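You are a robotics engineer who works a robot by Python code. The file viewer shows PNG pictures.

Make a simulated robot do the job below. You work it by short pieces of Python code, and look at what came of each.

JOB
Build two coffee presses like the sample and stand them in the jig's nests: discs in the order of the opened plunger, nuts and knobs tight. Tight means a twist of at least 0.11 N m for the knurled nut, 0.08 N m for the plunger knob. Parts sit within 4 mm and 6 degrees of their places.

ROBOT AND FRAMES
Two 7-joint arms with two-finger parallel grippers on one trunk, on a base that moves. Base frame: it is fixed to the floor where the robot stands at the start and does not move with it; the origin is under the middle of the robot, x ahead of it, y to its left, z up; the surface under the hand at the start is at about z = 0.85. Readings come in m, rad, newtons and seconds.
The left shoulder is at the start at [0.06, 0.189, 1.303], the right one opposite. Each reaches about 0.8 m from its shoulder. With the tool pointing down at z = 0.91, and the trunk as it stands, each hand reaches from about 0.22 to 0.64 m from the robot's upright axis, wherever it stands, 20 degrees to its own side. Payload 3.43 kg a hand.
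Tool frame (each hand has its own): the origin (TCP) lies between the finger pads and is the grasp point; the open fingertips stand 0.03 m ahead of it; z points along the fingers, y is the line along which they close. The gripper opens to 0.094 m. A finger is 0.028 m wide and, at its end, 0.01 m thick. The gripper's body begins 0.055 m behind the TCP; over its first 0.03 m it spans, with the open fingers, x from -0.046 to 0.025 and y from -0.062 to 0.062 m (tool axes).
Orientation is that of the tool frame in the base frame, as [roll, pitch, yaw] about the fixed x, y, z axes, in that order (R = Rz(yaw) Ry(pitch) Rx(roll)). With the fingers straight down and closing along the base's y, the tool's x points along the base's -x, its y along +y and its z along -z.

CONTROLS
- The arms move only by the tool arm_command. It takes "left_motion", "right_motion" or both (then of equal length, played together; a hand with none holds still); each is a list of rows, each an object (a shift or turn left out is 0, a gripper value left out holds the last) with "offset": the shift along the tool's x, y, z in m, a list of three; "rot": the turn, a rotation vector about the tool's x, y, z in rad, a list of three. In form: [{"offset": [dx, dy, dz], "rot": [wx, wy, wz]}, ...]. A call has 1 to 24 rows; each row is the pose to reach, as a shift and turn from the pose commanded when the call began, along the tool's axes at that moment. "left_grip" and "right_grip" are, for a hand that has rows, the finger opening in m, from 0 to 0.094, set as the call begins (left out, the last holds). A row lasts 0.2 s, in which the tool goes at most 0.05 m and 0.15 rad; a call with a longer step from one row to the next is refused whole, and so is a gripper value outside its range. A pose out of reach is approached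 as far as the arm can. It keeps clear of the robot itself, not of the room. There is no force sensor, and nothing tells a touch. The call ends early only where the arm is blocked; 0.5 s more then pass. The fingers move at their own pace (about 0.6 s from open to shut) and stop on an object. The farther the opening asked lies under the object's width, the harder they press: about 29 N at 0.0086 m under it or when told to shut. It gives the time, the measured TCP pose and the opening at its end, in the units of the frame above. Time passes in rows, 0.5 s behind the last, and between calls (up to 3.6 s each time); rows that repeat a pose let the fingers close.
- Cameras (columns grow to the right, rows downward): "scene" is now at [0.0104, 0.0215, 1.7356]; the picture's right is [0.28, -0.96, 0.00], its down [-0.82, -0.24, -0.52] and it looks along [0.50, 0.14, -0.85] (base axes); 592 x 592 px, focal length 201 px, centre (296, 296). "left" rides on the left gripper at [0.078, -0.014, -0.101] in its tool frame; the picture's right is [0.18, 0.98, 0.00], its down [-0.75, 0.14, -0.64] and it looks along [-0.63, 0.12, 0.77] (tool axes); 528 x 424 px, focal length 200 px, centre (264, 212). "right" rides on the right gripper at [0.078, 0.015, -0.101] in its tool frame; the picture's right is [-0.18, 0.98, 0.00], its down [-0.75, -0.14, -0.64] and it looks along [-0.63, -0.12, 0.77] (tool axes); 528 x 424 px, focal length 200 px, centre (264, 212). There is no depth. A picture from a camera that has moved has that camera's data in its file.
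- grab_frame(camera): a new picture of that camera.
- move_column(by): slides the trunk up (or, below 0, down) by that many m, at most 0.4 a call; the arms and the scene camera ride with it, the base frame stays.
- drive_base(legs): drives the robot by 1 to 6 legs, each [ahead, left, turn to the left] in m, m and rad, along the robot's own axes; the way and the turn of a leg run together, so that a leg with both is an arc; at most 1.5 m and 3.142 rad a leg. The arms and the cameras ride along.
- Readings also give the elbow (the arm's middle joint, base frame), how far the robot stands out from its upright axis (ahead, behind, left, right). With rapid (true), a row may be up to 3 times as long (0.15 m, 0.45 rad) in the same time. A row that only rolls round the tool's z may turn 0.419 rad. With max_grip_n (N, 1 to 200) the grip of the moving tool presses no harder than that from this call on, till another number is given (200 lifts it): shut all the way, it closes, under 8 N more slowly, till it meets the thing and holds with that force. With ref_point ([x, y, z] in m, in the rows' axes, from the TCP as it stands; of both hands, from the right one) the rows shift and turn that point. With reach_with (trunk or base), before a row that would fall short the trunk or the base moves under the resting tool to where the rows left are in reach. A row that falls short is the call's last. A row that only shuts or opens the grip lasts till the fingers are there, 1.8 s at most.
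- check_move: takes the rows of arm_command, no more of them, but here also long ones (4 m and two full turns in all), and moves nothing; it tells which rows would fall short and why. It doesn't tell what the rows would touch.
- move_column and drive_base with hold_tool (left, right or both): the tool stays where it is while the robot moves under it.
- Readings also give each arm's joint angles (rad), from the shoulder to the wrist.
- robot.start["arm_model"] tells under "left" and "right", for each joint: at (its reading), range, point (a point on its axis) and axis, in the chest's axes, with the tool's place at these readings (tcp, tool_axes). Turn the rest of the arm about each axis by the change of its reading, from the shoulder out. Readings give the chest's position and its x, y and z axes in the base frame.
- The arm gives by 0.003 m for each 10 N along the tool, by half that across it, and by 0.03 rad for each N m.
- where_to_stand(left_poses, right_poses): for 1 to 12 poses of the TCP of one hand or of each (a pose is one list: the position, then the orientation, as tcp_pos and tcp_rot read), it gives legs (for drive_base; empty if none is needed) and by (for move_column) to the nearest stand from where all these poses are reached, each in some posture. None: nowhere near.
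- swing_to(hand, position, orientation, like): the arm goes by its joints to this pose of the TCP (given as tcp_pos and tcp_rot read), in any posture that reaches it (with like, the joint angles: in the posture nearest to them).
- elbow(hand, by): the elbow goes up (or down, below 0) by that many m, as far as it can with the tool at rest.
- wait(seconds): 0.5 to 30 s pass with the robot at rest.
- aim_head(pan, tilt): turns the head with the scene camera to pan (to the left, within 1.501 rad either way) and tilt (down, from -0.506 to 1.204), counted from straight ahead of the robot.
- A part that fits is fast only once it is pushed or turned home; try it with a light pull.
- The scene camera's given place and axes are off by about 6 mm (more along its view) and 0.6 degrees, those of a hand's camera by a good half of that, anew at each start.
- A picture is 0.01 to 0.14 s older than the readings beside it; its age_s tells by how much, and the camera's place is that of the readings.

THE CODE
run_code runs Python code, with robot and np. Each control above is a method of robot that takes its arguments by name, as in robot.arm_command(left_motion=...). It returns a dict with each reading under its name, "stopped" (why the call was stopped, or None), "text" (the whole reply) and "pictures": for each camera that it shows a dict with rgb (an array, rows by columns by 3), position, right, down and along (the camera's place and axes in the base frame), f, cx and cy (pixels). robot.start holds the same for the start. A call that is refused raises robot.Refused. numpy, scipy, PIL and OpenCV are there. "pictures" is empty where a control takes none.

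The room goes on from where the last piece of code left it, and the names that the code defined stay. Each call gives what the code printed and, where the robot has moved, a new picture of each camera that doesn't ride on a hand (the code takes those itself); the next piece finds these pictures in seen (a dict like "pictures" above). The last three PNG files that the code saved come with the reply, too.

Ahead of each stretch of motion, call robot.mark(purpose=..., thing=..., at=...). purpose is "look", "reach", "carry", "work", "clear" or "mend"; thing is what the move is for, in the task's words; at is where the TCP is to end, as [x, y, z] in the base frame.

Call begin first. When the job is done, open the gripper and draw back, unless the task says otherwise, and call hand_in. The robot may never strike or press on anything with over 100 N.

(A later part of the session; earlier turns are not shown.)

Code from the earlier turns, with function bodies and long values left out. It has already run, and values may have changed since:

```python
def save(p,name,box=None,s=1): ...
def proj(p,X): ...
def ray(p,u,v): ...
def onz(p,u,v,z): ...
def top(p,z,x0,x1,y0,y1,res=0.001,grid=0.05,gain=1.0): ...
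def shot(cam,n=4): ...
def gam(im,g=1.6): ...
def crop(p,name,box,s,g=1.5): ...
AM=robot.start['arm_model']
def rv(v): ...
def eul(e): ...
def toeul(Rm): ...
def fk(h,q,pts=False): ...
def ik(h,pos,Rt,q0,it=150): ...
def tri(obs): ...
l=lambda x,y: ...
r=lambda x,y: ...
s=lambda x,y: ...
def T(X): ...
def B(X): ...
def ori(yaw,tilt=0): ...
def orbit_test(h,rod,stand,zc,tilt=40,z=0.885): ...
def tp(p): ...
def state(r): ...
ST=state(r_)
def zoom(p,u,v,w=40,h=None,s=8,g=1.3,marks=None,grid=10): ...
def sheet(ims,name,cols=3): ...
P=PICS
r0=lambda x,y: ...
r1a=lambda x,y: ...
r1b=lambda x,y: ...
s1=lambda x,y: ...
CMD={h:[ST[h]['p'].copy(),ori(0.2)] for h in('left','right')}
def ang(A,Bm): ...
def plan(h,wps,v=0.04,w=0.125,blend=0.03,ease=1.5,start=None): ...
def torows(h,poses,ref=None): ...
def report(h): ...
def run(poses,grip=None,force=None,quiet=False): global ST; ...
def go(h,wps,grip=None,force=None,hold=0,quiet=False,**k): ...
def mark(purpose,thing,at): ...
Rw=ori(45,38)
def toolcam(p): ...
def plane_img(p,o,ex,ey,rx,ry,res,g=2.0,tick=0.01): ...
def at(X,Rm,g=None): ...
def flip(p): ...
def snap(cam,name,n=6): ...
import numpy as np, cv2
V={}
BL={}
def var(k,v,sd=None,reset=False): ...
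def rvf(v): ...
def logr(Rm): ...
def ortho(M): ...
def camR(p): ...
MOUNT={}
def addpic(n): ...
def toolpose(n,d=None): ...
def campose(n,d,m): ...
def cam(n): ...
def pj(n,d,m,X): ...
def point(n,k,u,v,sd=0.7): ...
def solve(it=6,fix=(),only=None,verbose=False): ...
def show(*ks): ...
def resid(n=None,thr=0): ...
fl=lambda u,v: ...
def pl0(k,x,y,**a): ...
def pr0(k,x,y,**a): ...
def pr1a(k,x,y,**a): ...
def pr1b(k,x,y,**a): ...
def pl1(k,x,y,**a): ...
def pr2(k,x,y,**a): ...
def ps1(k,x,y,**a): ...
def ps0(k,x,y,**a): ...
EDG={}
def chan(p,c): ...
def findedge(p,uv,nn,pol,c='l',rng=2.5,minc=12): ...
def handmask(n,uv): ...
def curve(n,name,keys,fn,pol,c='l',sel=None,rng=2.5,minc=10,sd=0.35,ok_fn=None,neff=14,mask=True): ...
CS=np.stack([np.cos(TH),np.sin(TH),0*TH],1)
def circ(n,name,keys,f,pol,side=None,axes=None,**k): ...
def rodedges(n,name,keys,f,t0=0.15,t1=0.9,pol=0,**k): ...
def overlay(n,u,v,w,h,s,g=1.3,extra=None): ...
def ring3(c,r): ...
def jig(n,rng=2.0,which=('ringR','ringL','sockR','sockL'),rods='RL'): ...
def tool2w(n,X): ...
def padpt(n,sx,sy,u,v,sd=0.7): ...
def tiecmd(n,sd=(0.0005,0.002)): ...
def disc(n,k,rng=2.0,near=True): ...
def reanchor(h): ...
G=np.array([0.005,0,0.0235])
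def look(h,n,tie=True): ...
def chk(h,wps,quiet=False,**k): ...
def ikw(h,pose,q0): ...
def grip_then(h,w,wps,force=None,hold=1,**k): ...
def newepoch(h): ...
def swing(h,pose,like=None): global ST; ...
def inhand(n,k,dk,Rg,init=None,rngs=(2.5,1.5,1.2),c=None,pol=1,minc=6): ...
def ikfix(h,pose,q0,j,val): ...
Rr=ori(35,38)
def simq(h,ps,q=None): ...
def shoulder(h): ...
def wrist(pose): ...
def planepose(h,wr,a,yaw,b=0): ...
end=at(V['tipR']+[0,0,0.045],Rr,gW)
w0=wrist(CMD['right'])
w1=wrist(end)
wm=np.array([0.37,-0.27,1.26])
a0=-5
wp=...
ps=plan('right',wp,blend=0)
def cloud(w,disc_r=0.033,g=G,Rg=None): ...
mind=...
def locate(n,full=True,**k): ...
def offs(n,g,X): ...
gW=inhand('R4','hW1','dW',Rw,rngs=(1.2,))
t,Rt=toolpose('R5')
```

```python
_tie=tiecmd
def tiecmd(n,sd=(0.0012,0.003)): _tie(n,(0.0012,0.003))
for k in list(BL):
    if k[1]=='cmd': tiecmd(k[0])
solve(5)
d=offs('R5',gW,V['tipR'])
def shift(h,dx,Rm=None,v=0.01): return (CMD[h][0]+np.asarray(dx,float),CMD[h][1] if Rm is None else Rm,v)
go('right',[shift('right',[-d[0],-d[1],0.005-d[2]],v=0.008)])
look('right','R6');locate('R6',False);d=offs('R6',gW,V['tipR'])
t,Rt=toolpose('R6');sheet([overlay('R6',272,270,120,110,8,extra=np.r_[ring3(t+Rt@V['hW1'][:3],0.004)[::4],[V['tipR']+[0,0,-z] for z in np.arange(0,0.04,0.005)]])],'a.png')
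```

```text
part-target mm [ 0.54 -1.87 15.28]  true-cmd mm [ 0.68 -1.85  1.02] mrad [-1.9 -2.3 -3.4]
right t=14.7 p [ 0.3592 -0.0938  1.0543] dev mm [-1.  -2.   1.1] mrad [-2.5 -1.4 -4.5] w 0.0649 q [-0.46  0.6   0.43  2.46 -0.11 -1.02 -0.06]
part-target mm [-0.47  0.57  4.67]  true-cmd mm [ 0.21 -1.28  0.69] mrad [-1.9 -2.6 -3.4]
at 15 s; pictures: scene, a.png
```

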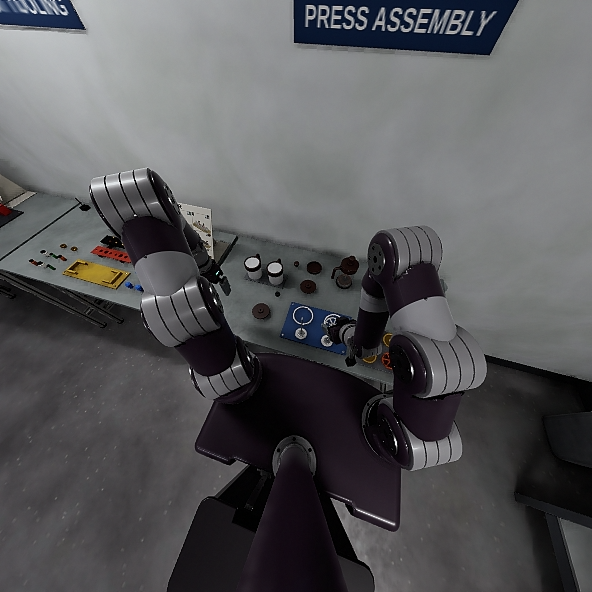

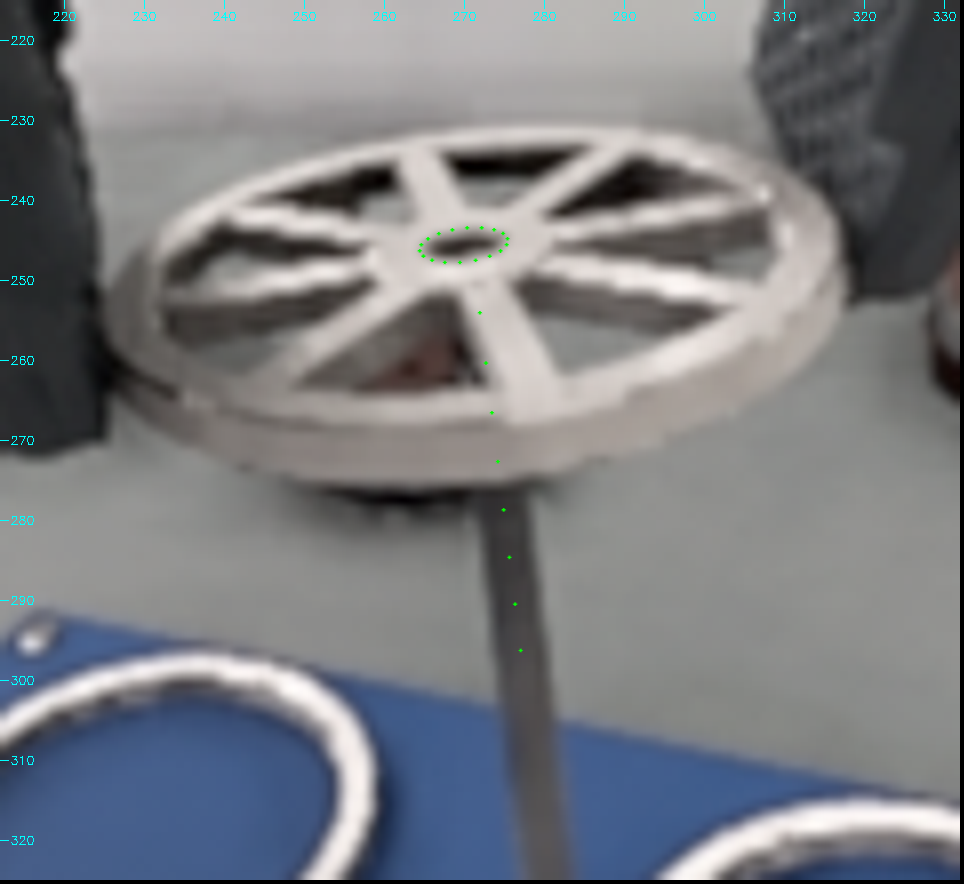

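```python
go('right',[shift('right',[0.0003,-0.0004,-0.003],v=0.004),shift('right',[0.0003,-0.0004,-0.014],v=0.006)],ease=0.5,blend=0)
look('right','R7');locate('R7',False,rods='L');d=offs('R7',gW,V['tipR'])
t,Rt=toolpose('R7');sheet([overlay('R7',272,270,120,110,8,extra=np.r_[ring3(t+Rt@V['hW1'][:3],0.004)[::4],[V['tipR']+[0,0,-z] for z in np.arange(0,0.04,0.005)]])],'a.png')
```

```text
right t=15.5 p [ 0.3607 -0.0935  1.0405] dev mm [ 0.2 -1.3  1.3] mrad [-3.7 -2.3 -5.7] w 0.0649 q [-0.46  0.6   0.52  2.39 -0.1  -1.03 -0.06]
part-target mm [ 0.12  1.02 -9.54]  true-cmd mm [ 0.5  -0.42  0.48] mrad [-2.1 -2.7 -3.5]
at 16 s; pictures: scene, a.png
```

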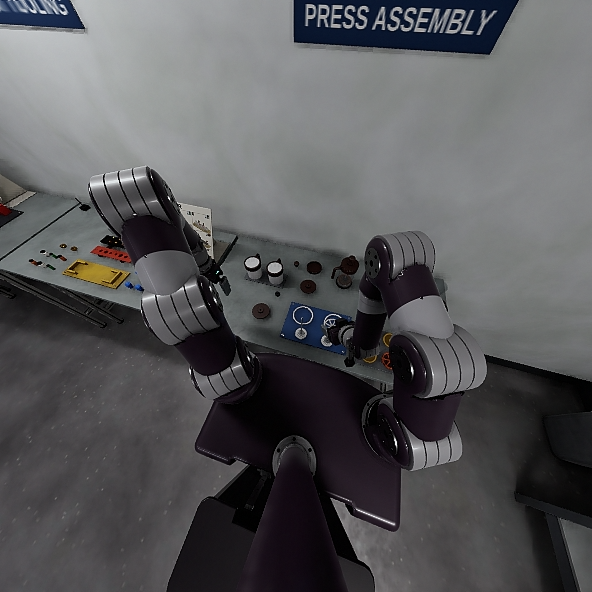

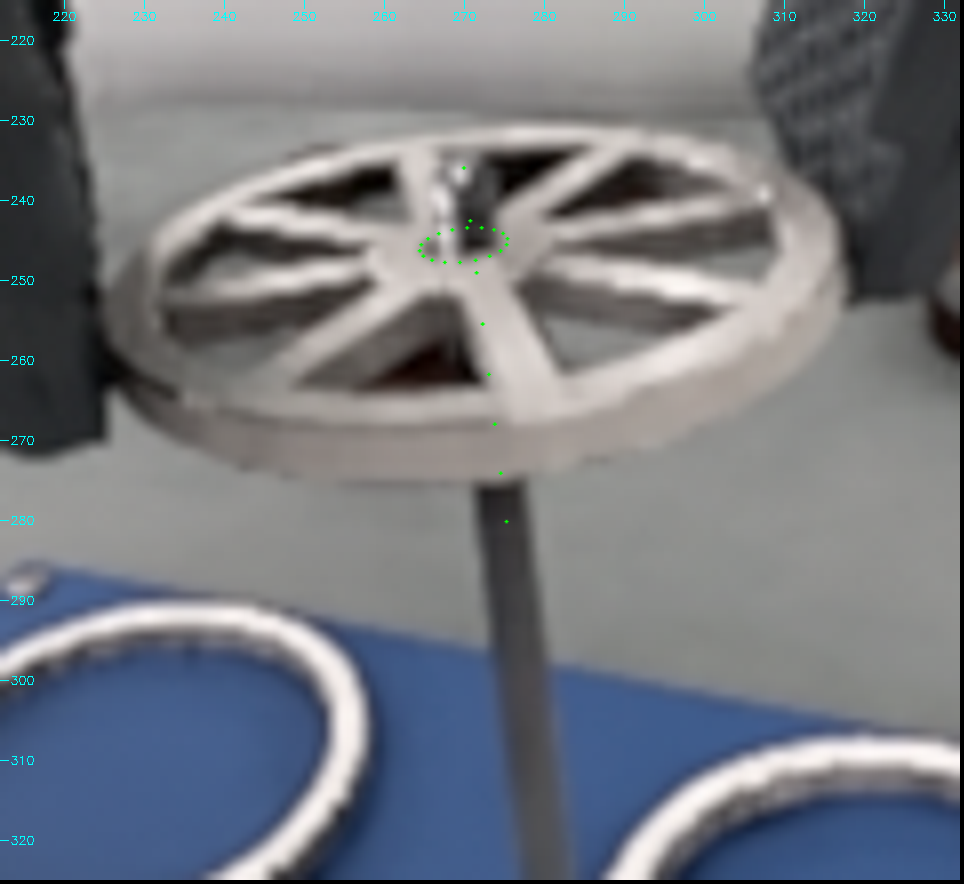

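```python
def boxpts(x0,x1,y0,y1,z0,z1,s=0.005):
    a=[np.linspace(u,v,max(2,int(abs(v-u)/s)+2)) for u,v in((x0,x1),(y0,y1),(z0,z1))]
    g=np.stack(np.meshgrid(*a,indexing='ij'),-1);m=np.zeros(g.shape[:3],bool);m[[0,-1]]=1;m[:,[0,-1]]=1;m[:,:,[0,-1]]=1
    return g[m]
def handpts(h,w):
    o={}
    o['finger']=np.concatenate([np.r_[boxpts(-0.014,0.014,sg*w/2,sg*(w/2+0.010),0.008,0.030),boxpts(-0.016,0.016,sg*w/2,sg*(w/2+0.019),-0.042,0.008),boxpts(-0.02,0.02,sg*w/2,sg*(w/2+0.024),-0.06,-0.042)] for sg in(1,-1)])
    o['body']=boxpts(-0.046,0.025,-0.062,0.062,-0.10,-0.055)
    cy=0.015 if h=='right' else -0.0143
    o['cam']=boxpts(-0.022,0.022,-0.022,0.022,-0.04,0.004,0.008)@MOUNT[h][1].T+[0.078,cy,-0.101]
    o['wrist']=np.concatenate([CS[::2]*0.055+[0,0,z] for z in np.arange(-0.26,-0.1,0.015)])
    return o
OB={}  # name: (x,y,r,ztop[,zbot])
def setob():
    for s in'RL': OB['rod'+s]=(*V['tip'+s][:2],0.003,1.027);OB['ring'+s]=(*V['ring'+s],0.048,0.865);OB['sock'+s]=(*V['sock'+s],0.026,0.864)
    for k in('W2','G1','G2','O1','O2'): OB[k]=(*V[k],0.033,0.8765)
    for k in('W1','W2','G1','G2','O1','O2'): OB['peg'+k]=(*V[k],0.006,0.881)
setob()
OB.update(opened=(0.59,-0.48,0.045,1.05),sample=(0.717,-0.105,0.045,1.04),sampleH=(0.72,-0.03,0.02,0.99),beak1=(0.71,-0.385,0.04,0.99),beak2=(0.71,-0.50,0.04,0.99),band1=(0.63,0.245,0.043,0.955),band2=(0.63,0.365,0.043,0.955))
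def floorz(X):
    z=np.full(len(X),0.851);z[X[:,0]<0.255]=0
    z[(X[:,0]>0.33)&(X[:,0]<0.52)&(X[:,1]>-0.177)&(X[:,1]<0.122)]=0.859
    z[(X[:,0]>0.31)&(X[:,0]<0.495)&(X[:,1]>-0.495)&(X[:,1]<-0.22)]=0.855
    return z
def clear(h,ps,w,skip=(),thr=0.012,extra=None,start=True):
    parts=handpts(h,w)
    if extra is not None: parts['load']=extra
    best={};seq=([tuple(CMD[h])] if start else [])+list(ps);fine=[]
    for a,b in zip(seq[:-1],seq[1:]):
        dr=logr(a[1].T@b[1])
        for t in(0.33,0.67,1): fine.append((a[0]+(b[0]-a[0])*t,a[1]@rvf(dr*t)))
    for i,(p_,R_) in enumerate(fine or seq):
        for pn,pts in parts.items():
            X=pts@R_.T+p_;ds={'floor':(X[:,2]-floorz(X)).min()}
            for k,o in OB.items():
                if k in skip or np.hypot(o[0]-p_[0],o[1]-p_[1])>0.4: continue
                dr=np.hypot(X[:,0]-o[0],X[:,1]-o[1])-o[2];dz=X[:,2]-o[3]
                if len(o)>4: dz=np.maximum(dz,o[4]-X[:,2])
                ds[k]=np.where((dr<0)&(dz<0),np.maximum(dr,dz),np.hypot(np.maximum(dr,0),np.maximum(dz,0))).min()
            for k,d in ds.items():
                if d<best.get((pn,k),(thr,))[0]: best[(pn,k)]=(d,i//3)
    print('clear:',{'%s-%s'%k:(round(v[0]*1e3,1),v[1]) for k,v in best.items()})
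    return min([v[0] for v in best.values()]+[thr])
foot=np.r_[V['footR'][:2]-[0.0004,-0.0003],0.872]
wp=[at(foot+[0,0,0.025],Rr,gW)+(0.03,),at(foot,Rr,gW)+(0.012,)]
ps=plan('right',wp);clear('right',ps,0.065)
if chk('right',wp):
    run({'right':ps})
    look('right','R8');locate('R8',False,rods='L',which=('ringL','ringR','sockL'));d=offs('R8',gW,V['footR'])
    sheet([overlay('R8',264,260,400,200,3)],'a.png')
```

```text
clear: {'body-rodR': (np.float64(6.8), 3), 'finger-sockR': (np.float64(6.5), 7), 'finger-floor': (np.float64(3.9), 7)}
8 rows: every row is in reach
right t=17.5 p [ 0.3604 -0.0943  0.897 ] dev mm [-0.  -0.8  1.9] mrad [-2.5 -1.4 -4.5] w 0.0649 q [-0.45  1.09  0.66  1.92 -0.1  -1.2  -0.09]
part-target mm [-0.55 -0.58  7.07]  true-cmd mm [-0.15 -0.88  0.97] mrad [-1.6 -2.7 -3.8]
at 18 s; pictures: scene, a.png
```

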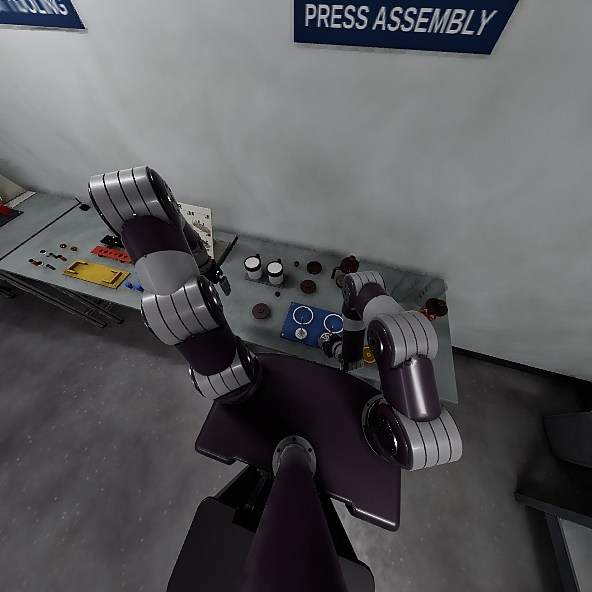

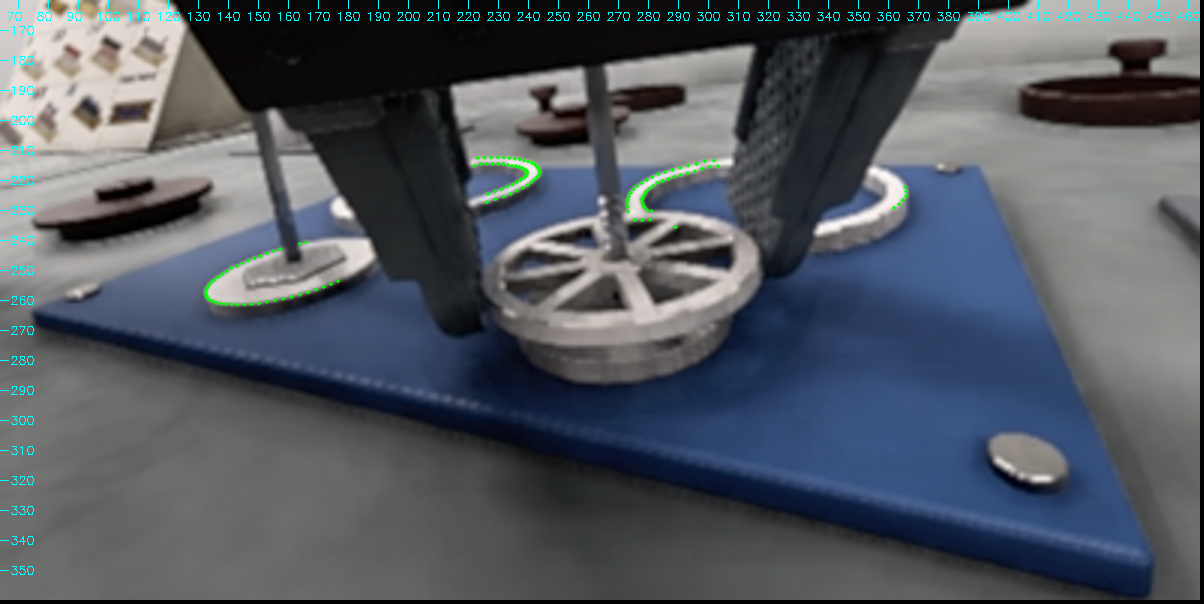

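```python
def back(Rm,b,up=0):
    f=Rm[:,2].copy();f[2]=0;f/=np.linalg.norm(f);return -f*b+[0,0,up]
def discz(k): return V['d'+k[0]][0]-V['d'+k[0]][1]/2
def to_disc(k,yaw=45,first=None,dry=False):
    Rg=ori(yaw,38);X=np.r_[V[k],discz(k)-0.0007];p,Rc=CMD['right']
    wp=first or [(p+back(Rc,0.045,0.035),Rc,0.035)]
    wp=wp+[at(X+back(Rg,0.015,0.04),Rg),at(X,Rg)+(0.018,)]
    ps=plan('right',wp,blend=0.02);c=clear('right',ps,0.082,skip=(k,'peg'+k))
    if dry or not chk('right',wp,blend=0.02) or c<0.002: return False
    mark('clear','disc on the rod',wp[0][0]);mark('reach',{'W':'white','G':'gold','O':'orange'}[k[0]]+' disc',wp[-1][0])
    run({'right':[tuple(CMD['right'])]+ps},{'right':0.082});return True
if to_disc('G1'):
    look('right','R9');locate('R9',False,which=('ringL','ringR','sockL'))
    for rng in(2,1.5): disc('R9','G1',rng);solve(4,only=['d_R9'])
    offs('R9',G,np.r_[V['G1'],discz('G1')])
    sheet([overlay('R9',264,260,528,220,3)],'a.png')
```

```text
clear: {'finger-floor': (np.float64(5.3), 9), 'body-rodR': (np.float64(9.8), 0), 'finger-O1': (np.float64(9.6), 9)}
10 rows: every row is in reach
right t=20.9 p [ 0.3502 -0.2756  0.8933] dev mm [ 0.4 -1.7  0.7] mrad [ 2.8 -1.1 -0.8] w 0.0821 q [ 0.61  1.1   0.61  1.89 -0.94 -0.86 -0.61]
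part-target mm [ 0.8  -0.89 -0.08]  true-cmd mm [ 0.8  -0.89  0.62] mrad [ 1.7 -1.3 -2.7]
at 21 s; pictures: scene, a.png
```

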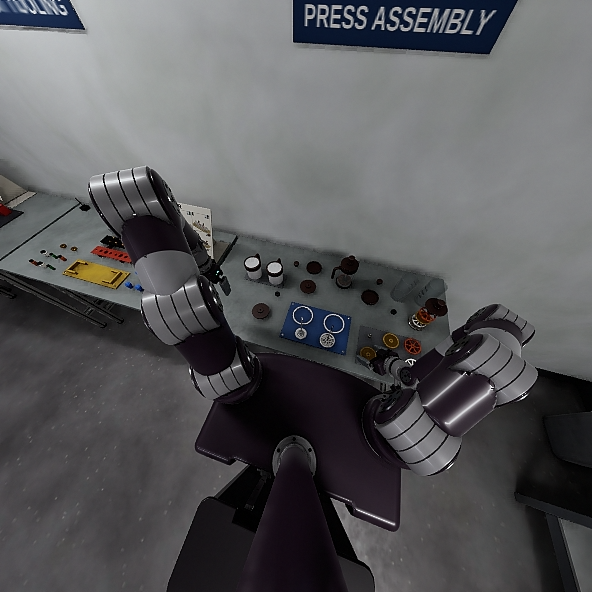

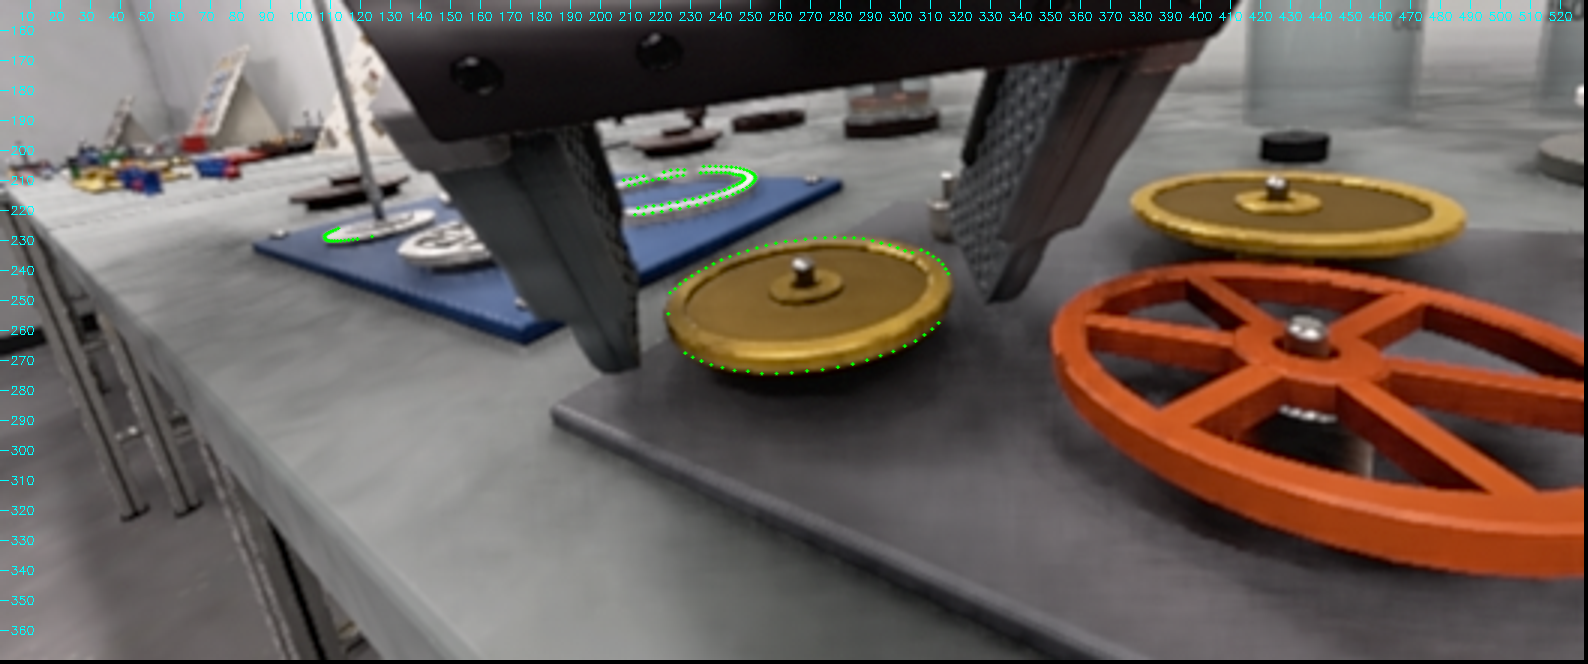

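```python
NAME={'W':'white disc','G':'gold disc','O':'orange disc'}
cnt=[9]
def nm(h='right'): cnt[0]+=1;return h[0].upper()+str(cnt[0])
def carry_disc(k,s,yaw=35,bias=(0,0)):
    global gD,Rr,last
    Rr=ori(yaw,38);p,Rg=CMD['right'];X=p+Rg@G;tip=V['tip'+s]+[*bias,0]
    u=(X-tip)*[1,1,0];u/=np.linalg.norm(u)
    via=tip+u*0.085+[0,0,0.032]
    wp=[(p+[0,0,0.022],Rg,0.016)]
    if s=='L':
        u=(X-V['tipR'])*[1,1,0];u/=np.linalg.norm(u);via=V['tipR']+u*0.09+[0,0,0.035]
    wp+=[at(via,Rr),at(tip+[0,0,0.032],Rr),at(tip+[0,0,0.009],Rr)+(0.014,)]
    ps=plan('right',wp,blend=0.025);OB.pop(k,None)
    c=clear('right',ps[2:],0.066,skip=('peg'+k,),extra=G+0.033*CS@Rg,start=False)
    if not chk('right',wp+[at([*tip[:2],0.873],Rr)],blend=0.025) or c<0.003: return False
    mark('carry',NAME[k[0]],at([*tip[:2],0.875],Rr)[0])
    run({'right':[tuple(CMD['right'])]+ps+[ps[-1]]},{'right':0.057})
    last=nm();look('right',last);locate(last,False,which=('ringL','ringR'));gD=inhand(last,'h'+k,'d'+k[0],Rr)
    return viewrod(k,s)
def viewrod(k,s,name='a.png'):
    n=last;d=offs(n,gD,V['tip'+s]);t,Rt=toolpose(n)
    ex=np.r_[ring3(t+Rt@V['h'+k][:3],0.0037)[::4],[V['tip'+s]+[0,0,-z] for z in np.arange(0,0.04,0.005)]]
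    ims=[overlay(n,272,270,120,110,6,extra=ex)]
    if n+'h' in P: ims.append(overlay(n+'h',272,270,120,110,6))
    sheet(ims,name);return d
d=carry_disc('G1','R')
```

```text
clear: {}
15 rows: every row is in reach
right t=24.6 p [ 0.3612 -0.0954  1.0575] dev mm [-0.8 -2.6  0.8] mrad [ 0.4  3.  -5.7] w 0.0658 q [-0.44  0.34  0.74  2.28 -0.13 -0.88 -0.04]
('R10h', 'hG1t', 'e') 13 rms 1.11 
hG1 [  4.9   0.7  20.2  19.9 -27. ] +- [0.4 0.3 0.7 5.9 6.5]
part-target mm [-2.48 -1.48  9.69]  true-cmd mm [-0.45 -0.92 -0.28] mrad [ 0.5  2.2 -4.8]
at 25 s; pictures: scene, a.png
```

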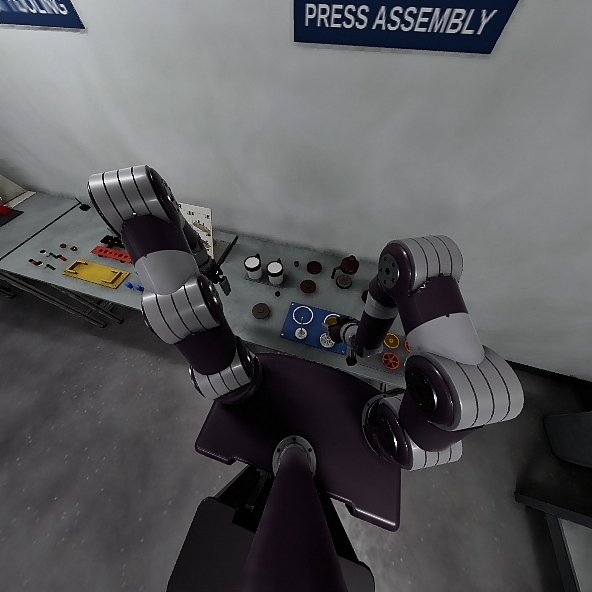

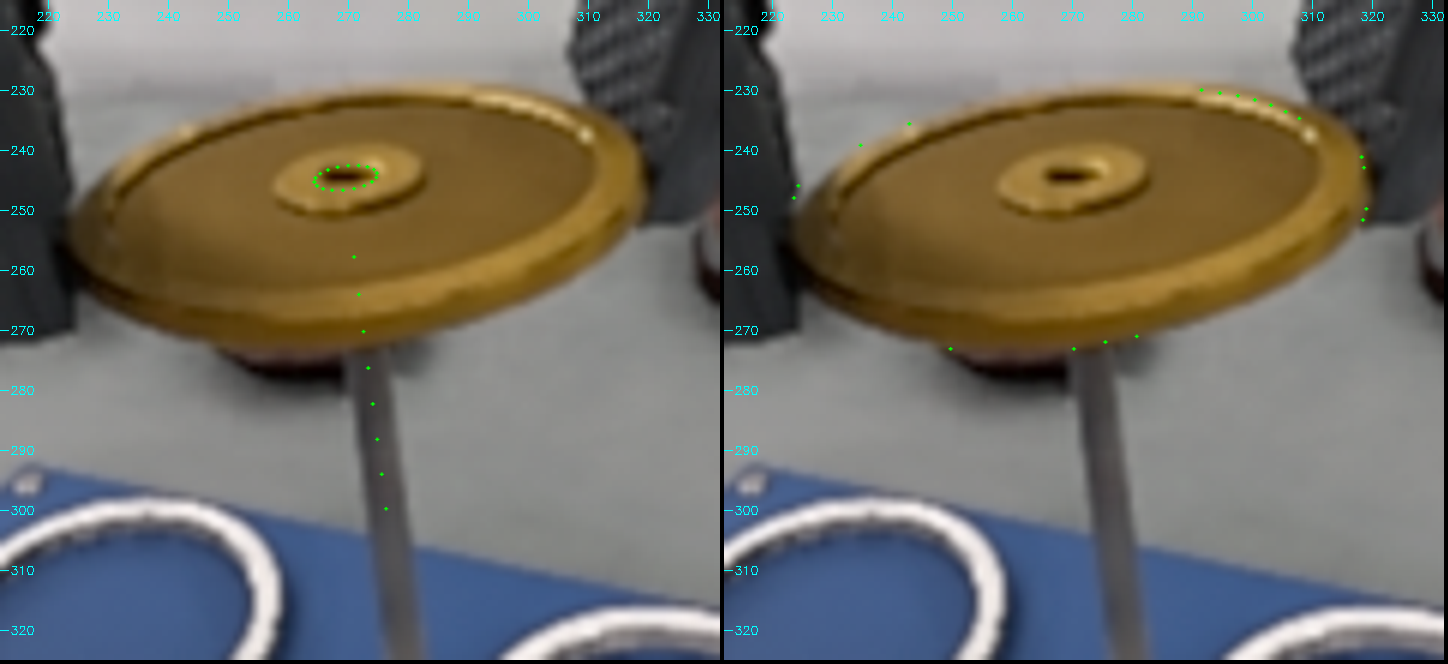

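```python
def clean(k):
    for b in list(BL):
        if k in BL[b][0]: BL.pop(b);EDG.pop(b[:2],None)
    V.pop(k,None)
clean('hG1');clean('hG1a')
ga=inhand('R9','hG1a','dG',Rw,c='rb',minc=5)
gD=inhand(last,'hG1','dG',Rr,c='rb',minc=5)
t,Rt=toolpose('R9');gm=Rt.T@(np.r_[V['G1'],discz('G1')]-t)
print(ga,gD,gm)
d=viewrod('G1','R')
sheet([overlay('R9h',272,255,120,70,8),overlay(last+'h',272,255,120,70,8)],'b.png',1)
```

```text
('R9h', 'hG1ab', 'e') 29 rms 1.30 
hG1a [  2.2   0.9  25.3 -18.8  -3.6] +- [0.3 0.1 0.6 4.1 4.2]
('R10h', 'hG1b', 'e') 26 rms 1.09 
hG1 [ 1.9 -0.4 24.8 -5.6  9.5] +- [0.4 0.1 0.7 4.4 4.2]
[0.0032 0.0009 0.0267] [ 0.003  -0.0005  0.0262] [0.0049 0.0012 0.0235]
part-target mm [2.45 0.53 7.82]  true-cmd mm [-0.44 -0.94 -0.28] mrad [ 0.5  2.2 -4.8]
at 25 s; pictures: a.png, b.png
```

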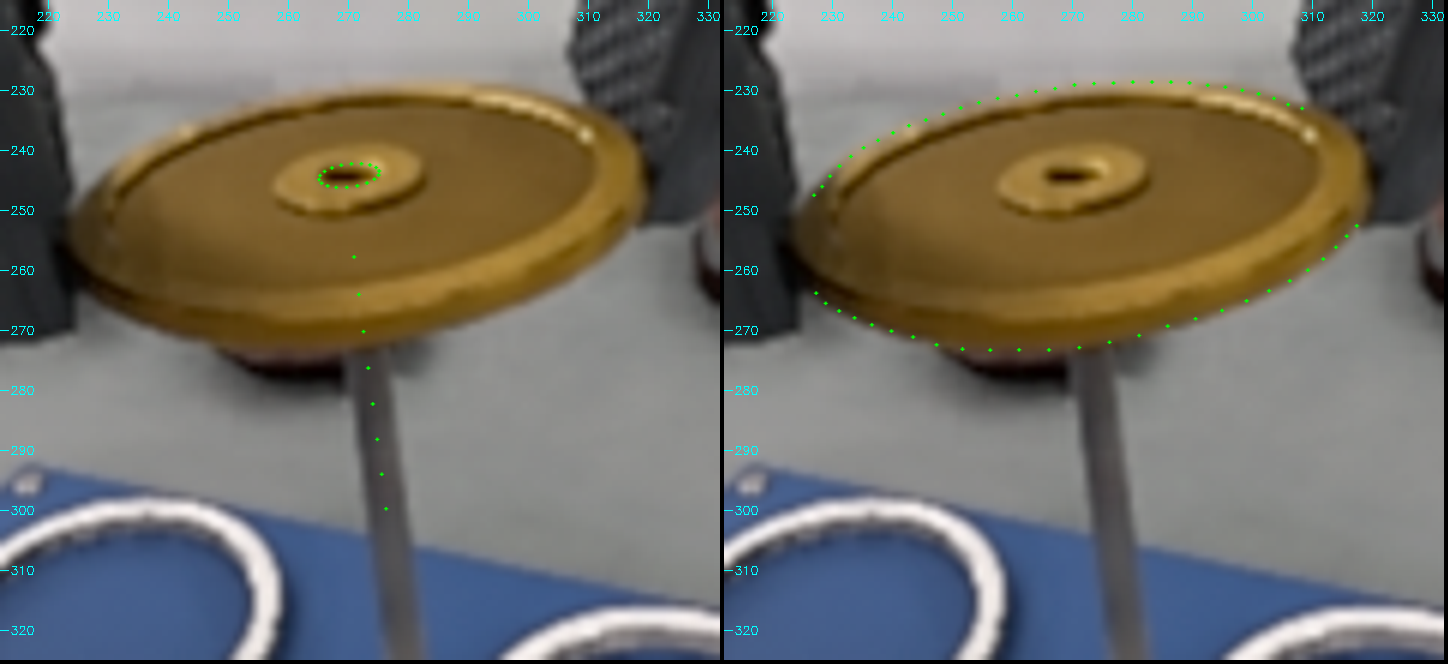

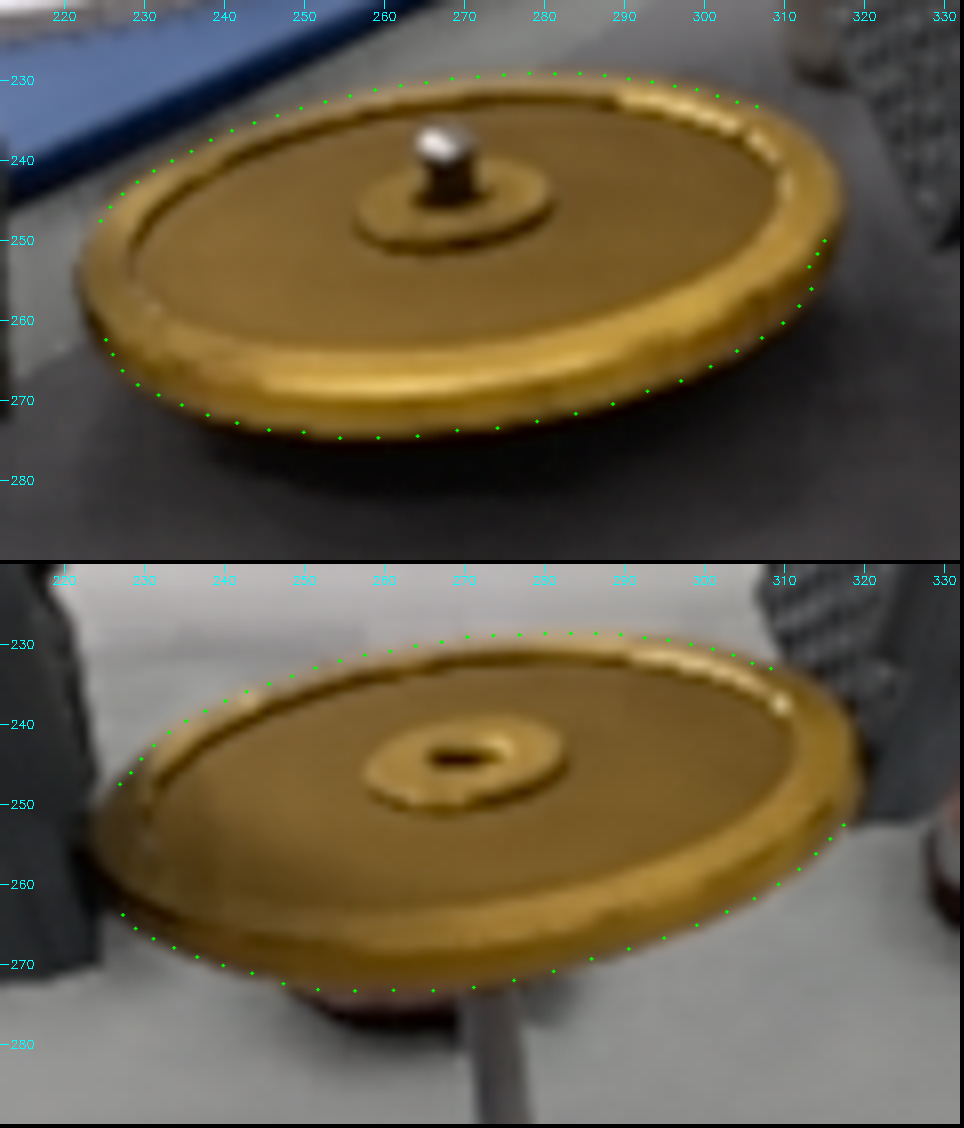

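```python
gD=gm+(gD-ga)*[0.5,1,0.5];gD[1]=-0.0002;print(gD)
def thread(k,s,depth=0.007):
    global last
    d=offs(last,gD,V['tip'+s]);th=V['d'+k[0]][1]/2
    go('right',[shift('right',[-d[0],-d[1],th+0.002-d[2]],v=0.005),shift('right',[-d[0],-d[1],-depth-d[2]],v=0.005)],ease=0.5,blend=0)
    last=nm();look('right',last);locate(last,False,which=('ringL','ringR'),rods='')
    V['h'+k][:3]=gD+Rr.T@[0,0,th]
    return viewrod(k,s)
d=thread('G1','R')
```

```text
[ 0.0048 -0.0002  0.0232]
part-target mm [-0.35 -1.1   9.06]  true-cmd mm [-0.45 -0.93 -0.28] mrad [ 0.5  2.2 -4.8]
right t=25.9 p [ 0.3615 -0.0931  1.0416] dev mm [-0.8 -1.4  1. ] mrad [ 1.7  3.9 -2.4] w 0.0658 q [-0.45  0.39  0.78  2.23 -0.12 -0.92 -0.05]
part-target mm [ 0.3  -0.24 -6.43]  true-cmd mm [-0.15 -1.17  0.29] mrad [ 0.9  2.7 -3. ]
at 26 s; pictures: scene, a.png
```

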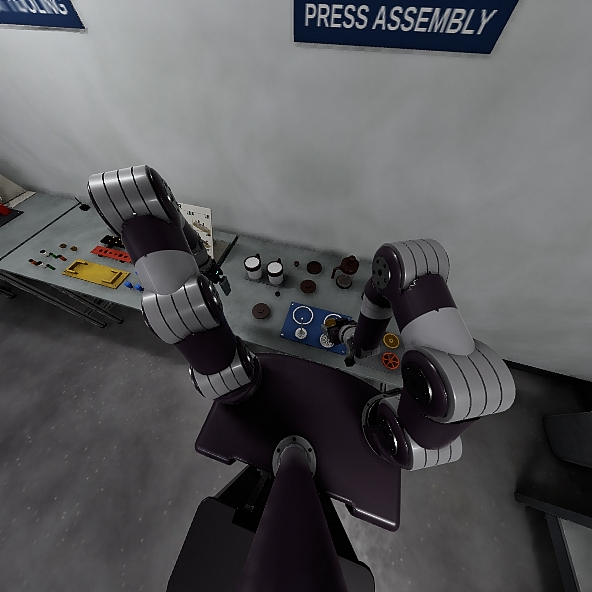

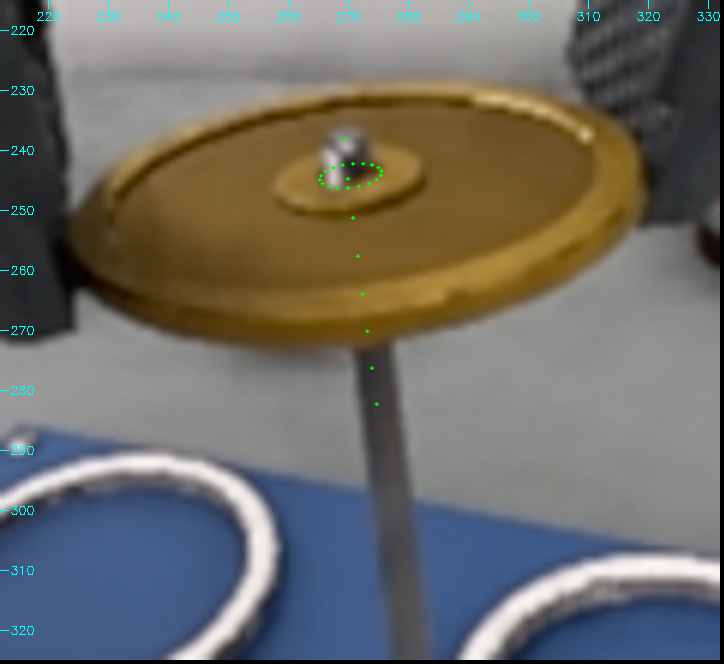

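```python
def lower(s,z):
    foot=np.r_[V['foot'+s][:2]-[-0.0002,-0.0008],z-0.0008]
    wp=[at(foot+[0,0,0.025],Rr,gD)+(0.032,),at(foot,Rr,gD)+(0.014,)]
    if not chk('right',wp): raise RuntimeError('reach')
    go('right',wp)
def atpeg(k):
    global gm,ga,last
    last=nm();look('right',last);locate(last,False,which=('ringL','ringR'),rods='')
    for rng in(2,1.5): disc(last,k,rng);solve(4,only=['d_'+last])
    offs(last,G,np.r_[V[k],discz(k)])
    t,Rt=toolpose(last);gm=Rt.T@(np.r_[V[k],discz(k)]-t);ga=inhand(last,'h'+k+'a','d'+k[0],CMD['right'][1],c='l' if k[0]=='W' else 'rb',minc=5);print(gm,ga)
    sheet([overlay(last,264,260,528,220,3)],'b.png')
lower('R',0.8815)
n=nm();look('right',n);sheet([overlay(n,272,260,140,100,6)],'a.png')
if to_disc('O1'): atpeg('O1')
```

```text
7 rows: every row is in reach
right t=27.8 p [ 0.3631 -0.0923  0.9022] dev mm [ 1.1 -0.4  0.2] mrad [ 2.8  1.  -1.1] w 0.0658 q [-0.45  0.89  0.93  1.76 -0.11 -1.1  -0.07]
clear: {'body-rodR': (np.float64(7.7), 0), 'finger-floor': (np.float64(7.2), 11), 'finger-W2': (np.float64(10.5), 11)}
12 rows: right hand would fall short: row 3 (row 3: the arm would meet the robot's body; short by 0.007 m and 0.0 rad; another posture of the arm reaches the last pose; with reach_with the robot looks for a place from which the rows are in
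at 28 s; pictures: scene, a.png
```

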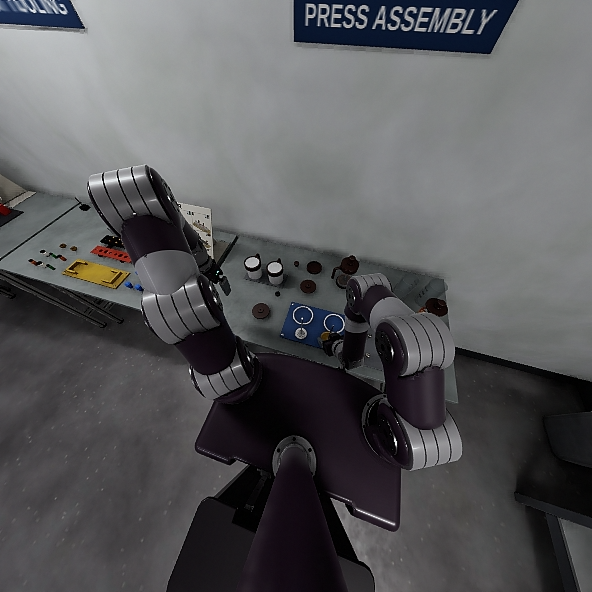

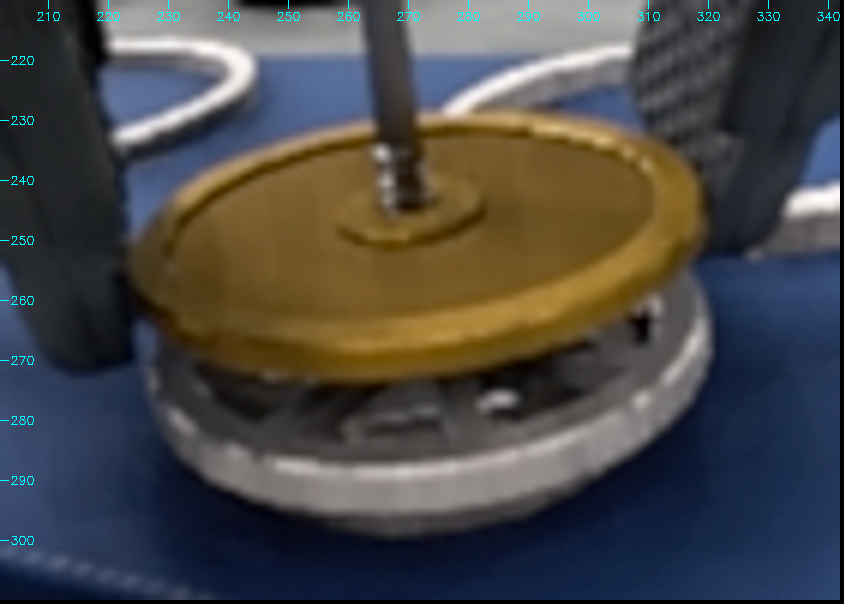

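```python
def leave(b=0.032,side=0.02,up=0.022):
    p,Rc=CMD['right'];return [(p+back(Rc,b,up)-Rc[:,1]*side,Rc,0.03)]
if to_disc('O1',first=leave()): atpeg('O1')
```

```text
clear: {'body-rodR': (np.float64(7.0), 0), 'finger-floor': (np.float64(7.2), 11), 'finger-W2': (np.float64(10.5), 11)}
12 rows: every row is in reach
right t=31.6 p [ 0.3508 -0.365   0.8942] dev mm [ 0.2 -1.1 -0.2] mrad [ 0.4  3.6 -2.6] w 0.0817 q [ 0.88  1.03  0.64  1.68 -1.4  -0.67 -0.34]
part-target mm [ 1.57  0.58 -1.41]  true-cmd mm [ 1.57  0.58 -0.71] mrad [-0.7  4.1 -2.8]
hO1a [  2.9   0.1  21.4 -16.6   6. ] +- [0.2 0.1 0.4 3.5 4.1]
[0.0053 0.0007 0.0215] [0.0044 0.0001 0.0234]
at 32 s; pictures: scene, b.png
```

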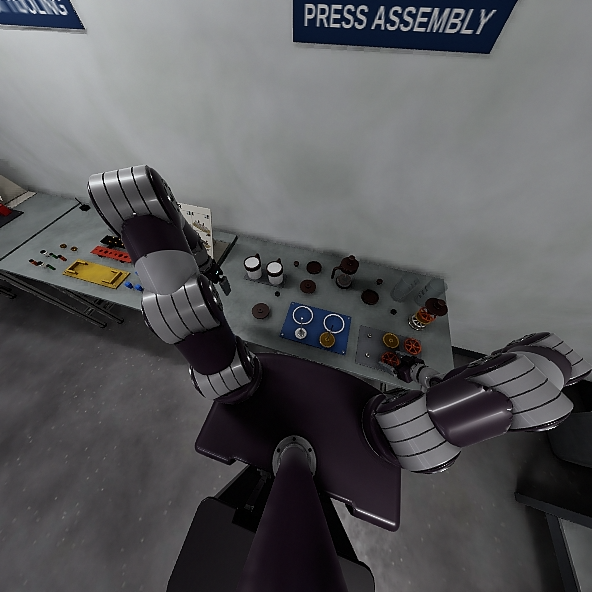

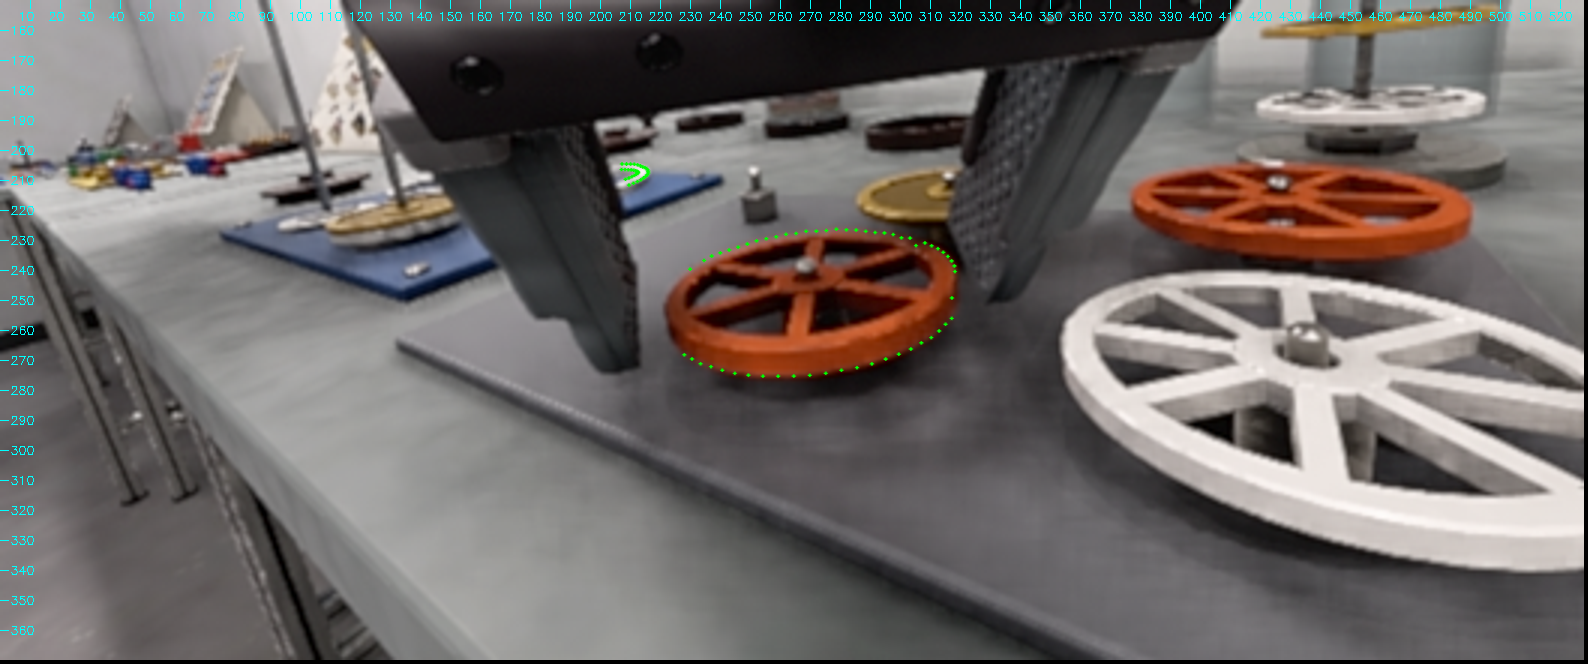

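```python
pegpic=last
def carry_disc(k,s,yaw=35,bias=(0.0003,0.0011)):
    global gD,Rr,last,gm,ga
    pegpic=last
    Rr=ori(yaw,38);p,Rg=CMD['right'];X=p+Rg@G;tip=V['tip'+s]+[*bias,0]
    u=(X-V['tipR'])*[1,1,0];u/=np.linalg.norm(u);via=V['tipR']+u*0.09+[0,0,0.034]
    wp=[(p+[0,0,0.024],Rg,0.016),at(via,Rr),at(tip+[0,0,0.034],Rr),at(tip+[0,0,0.009],Rr)+(0.014,)]
    ps=plan('right',wp,blend=0.025);OB.pop(k,None)
    c=clear('right',ps[2:],0.066,skip=('peg'+k,),extra=G+0.033*CS@Rg,start=False)
    if not chk('right',wp+[at([*tip[:2],0.873],Rr)],blend=0.025) or c<0.003: return False
    mark('carry',NAME[k[0]],at([*tip[:2],0.875],Rr)[0])
    run({'right':[tuple(CMD['right'])]+ps},{'right':0.057})
    last=nm();look('right',last);locate(last,False,which=('ringL','ringR'))
    gn=inhand(last,'h'+k,'d'+k[0],Rr,c='l' if k[0]=='W' else 'rb',minc=5)
    gD=gm+(gn-ga)*[0.5,1,0.5];gD[1]=(gD[1]-0.0001)/2;print('gm',gm,'delta',gn-ga,'gD',gD)
    V['h'+k][:3]=gD+Rr.T@[0,0,V['d'+k[0]][1]/2]
    return viewrod(k,s)
d=carry_disc('O1','R')
for rng in(2,1.5):
    disc(pegpic,'O1',rng);disc('R9','O1',rng);disc(pegpic,'O2',rng);disc(pegpic,'W2',rng);disc('R9','G2',rng);solve(4)
show('dO','dW','dG','O1','O2','W2','G2','tipR','tipL','m_right');resid(pegpic,1);resid('R9',1)
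t,Rt=toolpose(pegpic);print(Rt.T@(np.r_[V['O1'],discz('O1')]-t))
```

```text
clear: {}
17 rows: every row is in reach
right t=35.7 p [ 0.3618 -0.0943  1.0591] dev mm [-0.5 -2.6  2.4] mrad [-1.3 -3.1  0.5] w 0.0673 q [-0.44  0.28  0.79  2.26 -0.14 -0.85 -0.04]
hO1 [  1.6  -0.3  22.9 -11.5  27.6] +- [0.3 0.1 0.6 4.5 4.1]
gm [0.0053 0.0007 0.0215] delta [-0.0012 -0.0005  0.0015] gD [0.0047 0.0001 0.0222]
part-target mm [-0.53 -1.23 12.45]  true-cmd mm [-0.33 -2.04  2.26] mrad [-1.3 -2.  -0.8]
dO [875.8   5.4  33.7] +- [0.5 0.1 0.1]
dW [874.8   4.5  32.4] +- [0.5 0.1 0.1]
dG [873.7   3.4  33. ] +- [0.5 0.1 0.1]
O1 [ 357.8 -356.8] +- [0.6 0.5]
O2 [ 449.1 -446.2] +- [0.6 0.6]
W2 [ 358.5 -446.7] +- [0.6 0.6]
G2 [ 447.7 -355.9] +- [0.5 0.5]
tipR [ 370.3  -87.  1026.4] +- [0.5 0.4 0.7]
tipL [ 369.3   33.1 1026.4] +- [0.5 0.5 0.8]
m_right [-2.4  2.6 -1.7 -7.1  0.7  6.6] +- [0.4 0.3 0.6 0.8 0.6 0.9]
('R13', 'O1t', 'e') 32 rms 1.36 
('R13', 'O1b', 'e') 25 rms 1.32 
('R13', 'O2t', 'e') 30 rms 1.08 
('R13', 'O2b', 'e') 22 rms 1.44 
('R9', 'G1t', 'e') 38 rms 1.88 
[0.0047 0.0007 0.0223]
at 36 s; pictures: scene, a.png
```

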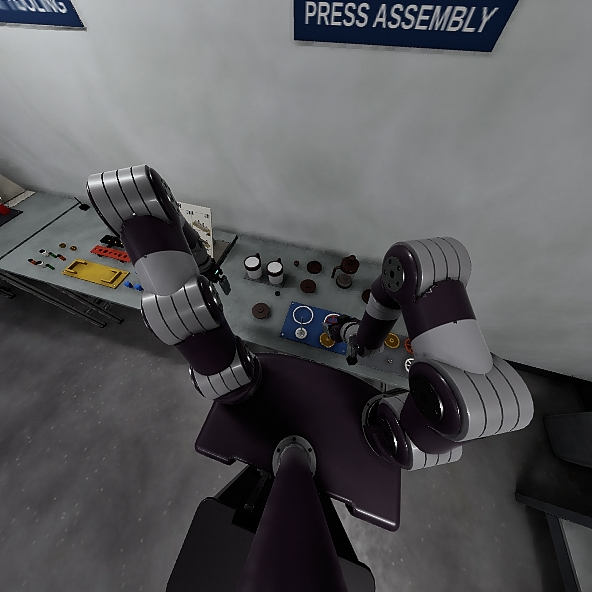

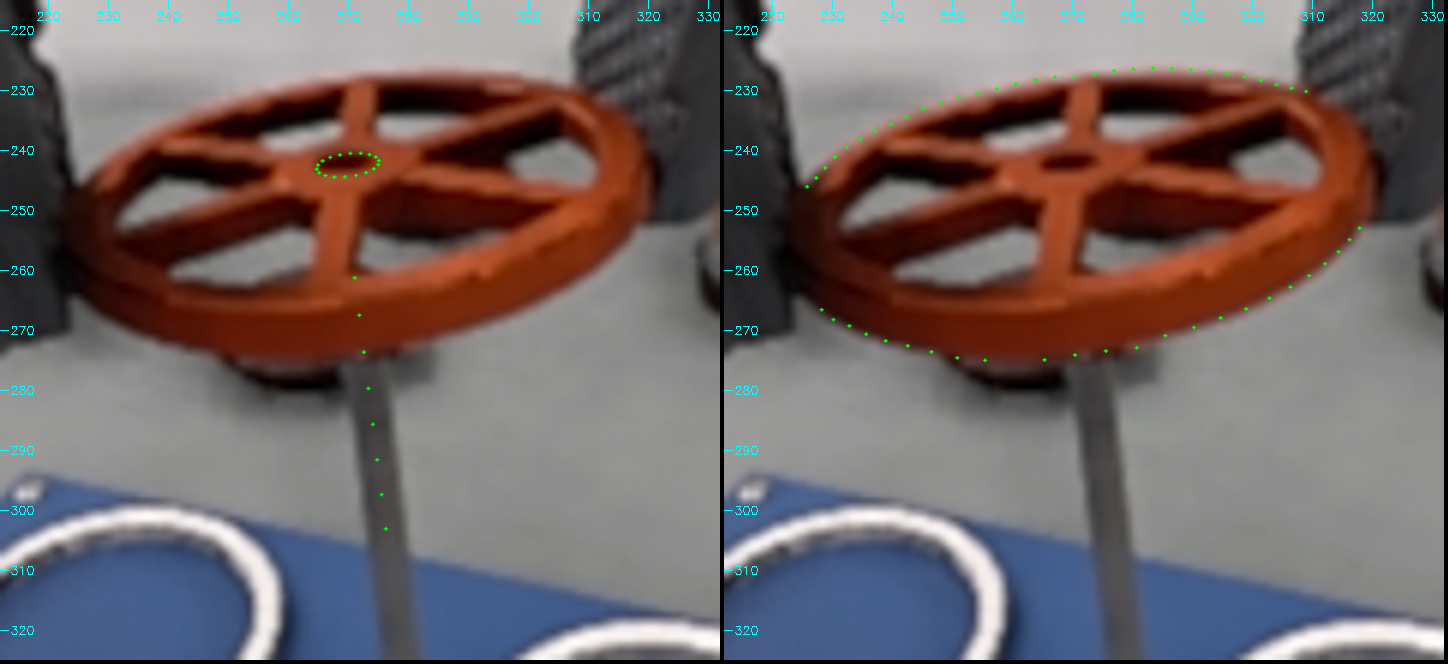

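```python
gD=np.array([0.0044,0.0,0.0227])
def thread(k,s,depth=0.006,settled=(0,-0.0008,0.0005)):
    global last
    d=offs(last,gD,V['tip'+s]);th=V['d'+k[0]][1]/2
    t,Rt=toolpose(last);dev=t+Rt@gD-CMD['right'][0]-CMD['right'][1]@gD;d=d-0.5*(dev-settled)
    go('right',[shift('right',[-d[0],-d[1],th+0.002-d[2]],v=0.005),shift('right',[-d[0],-d[1],-depth-d[2]],v=0.005)],ease=0.5,blend=0)
    last=nm();look('right',last);locate(last,False,which=('ringL','ringR'),rods='')
    V['h'+k][:3]=gD+Rr.T@[0,0,th]
    return viewrod(k,s)
d=thread('O1','R')
```

```text
part-target mm [ 0.25 -0.79 12.01]  true-cmd mm [-0.29 -2.13  2.35] mrad [-1.1 -2.  -0.4]
right t=36.9 p [ 0.3603 -0.0939  1.0394] dev mm [-1.5 -2.3 -0.2] mrad [-1.3 -3.1  0.5] w 0.0673 q [-0.45  0.34  0.84  2.2  -0.12 -0.9  -0.05]
part-target mm [-0.81 -0.35 -7.36]  true-cmd mm [-0.95 -1.81  0.07] mrad [-1.  -2.3  0.7]
at 37 s; pictures: scene, a.png
```

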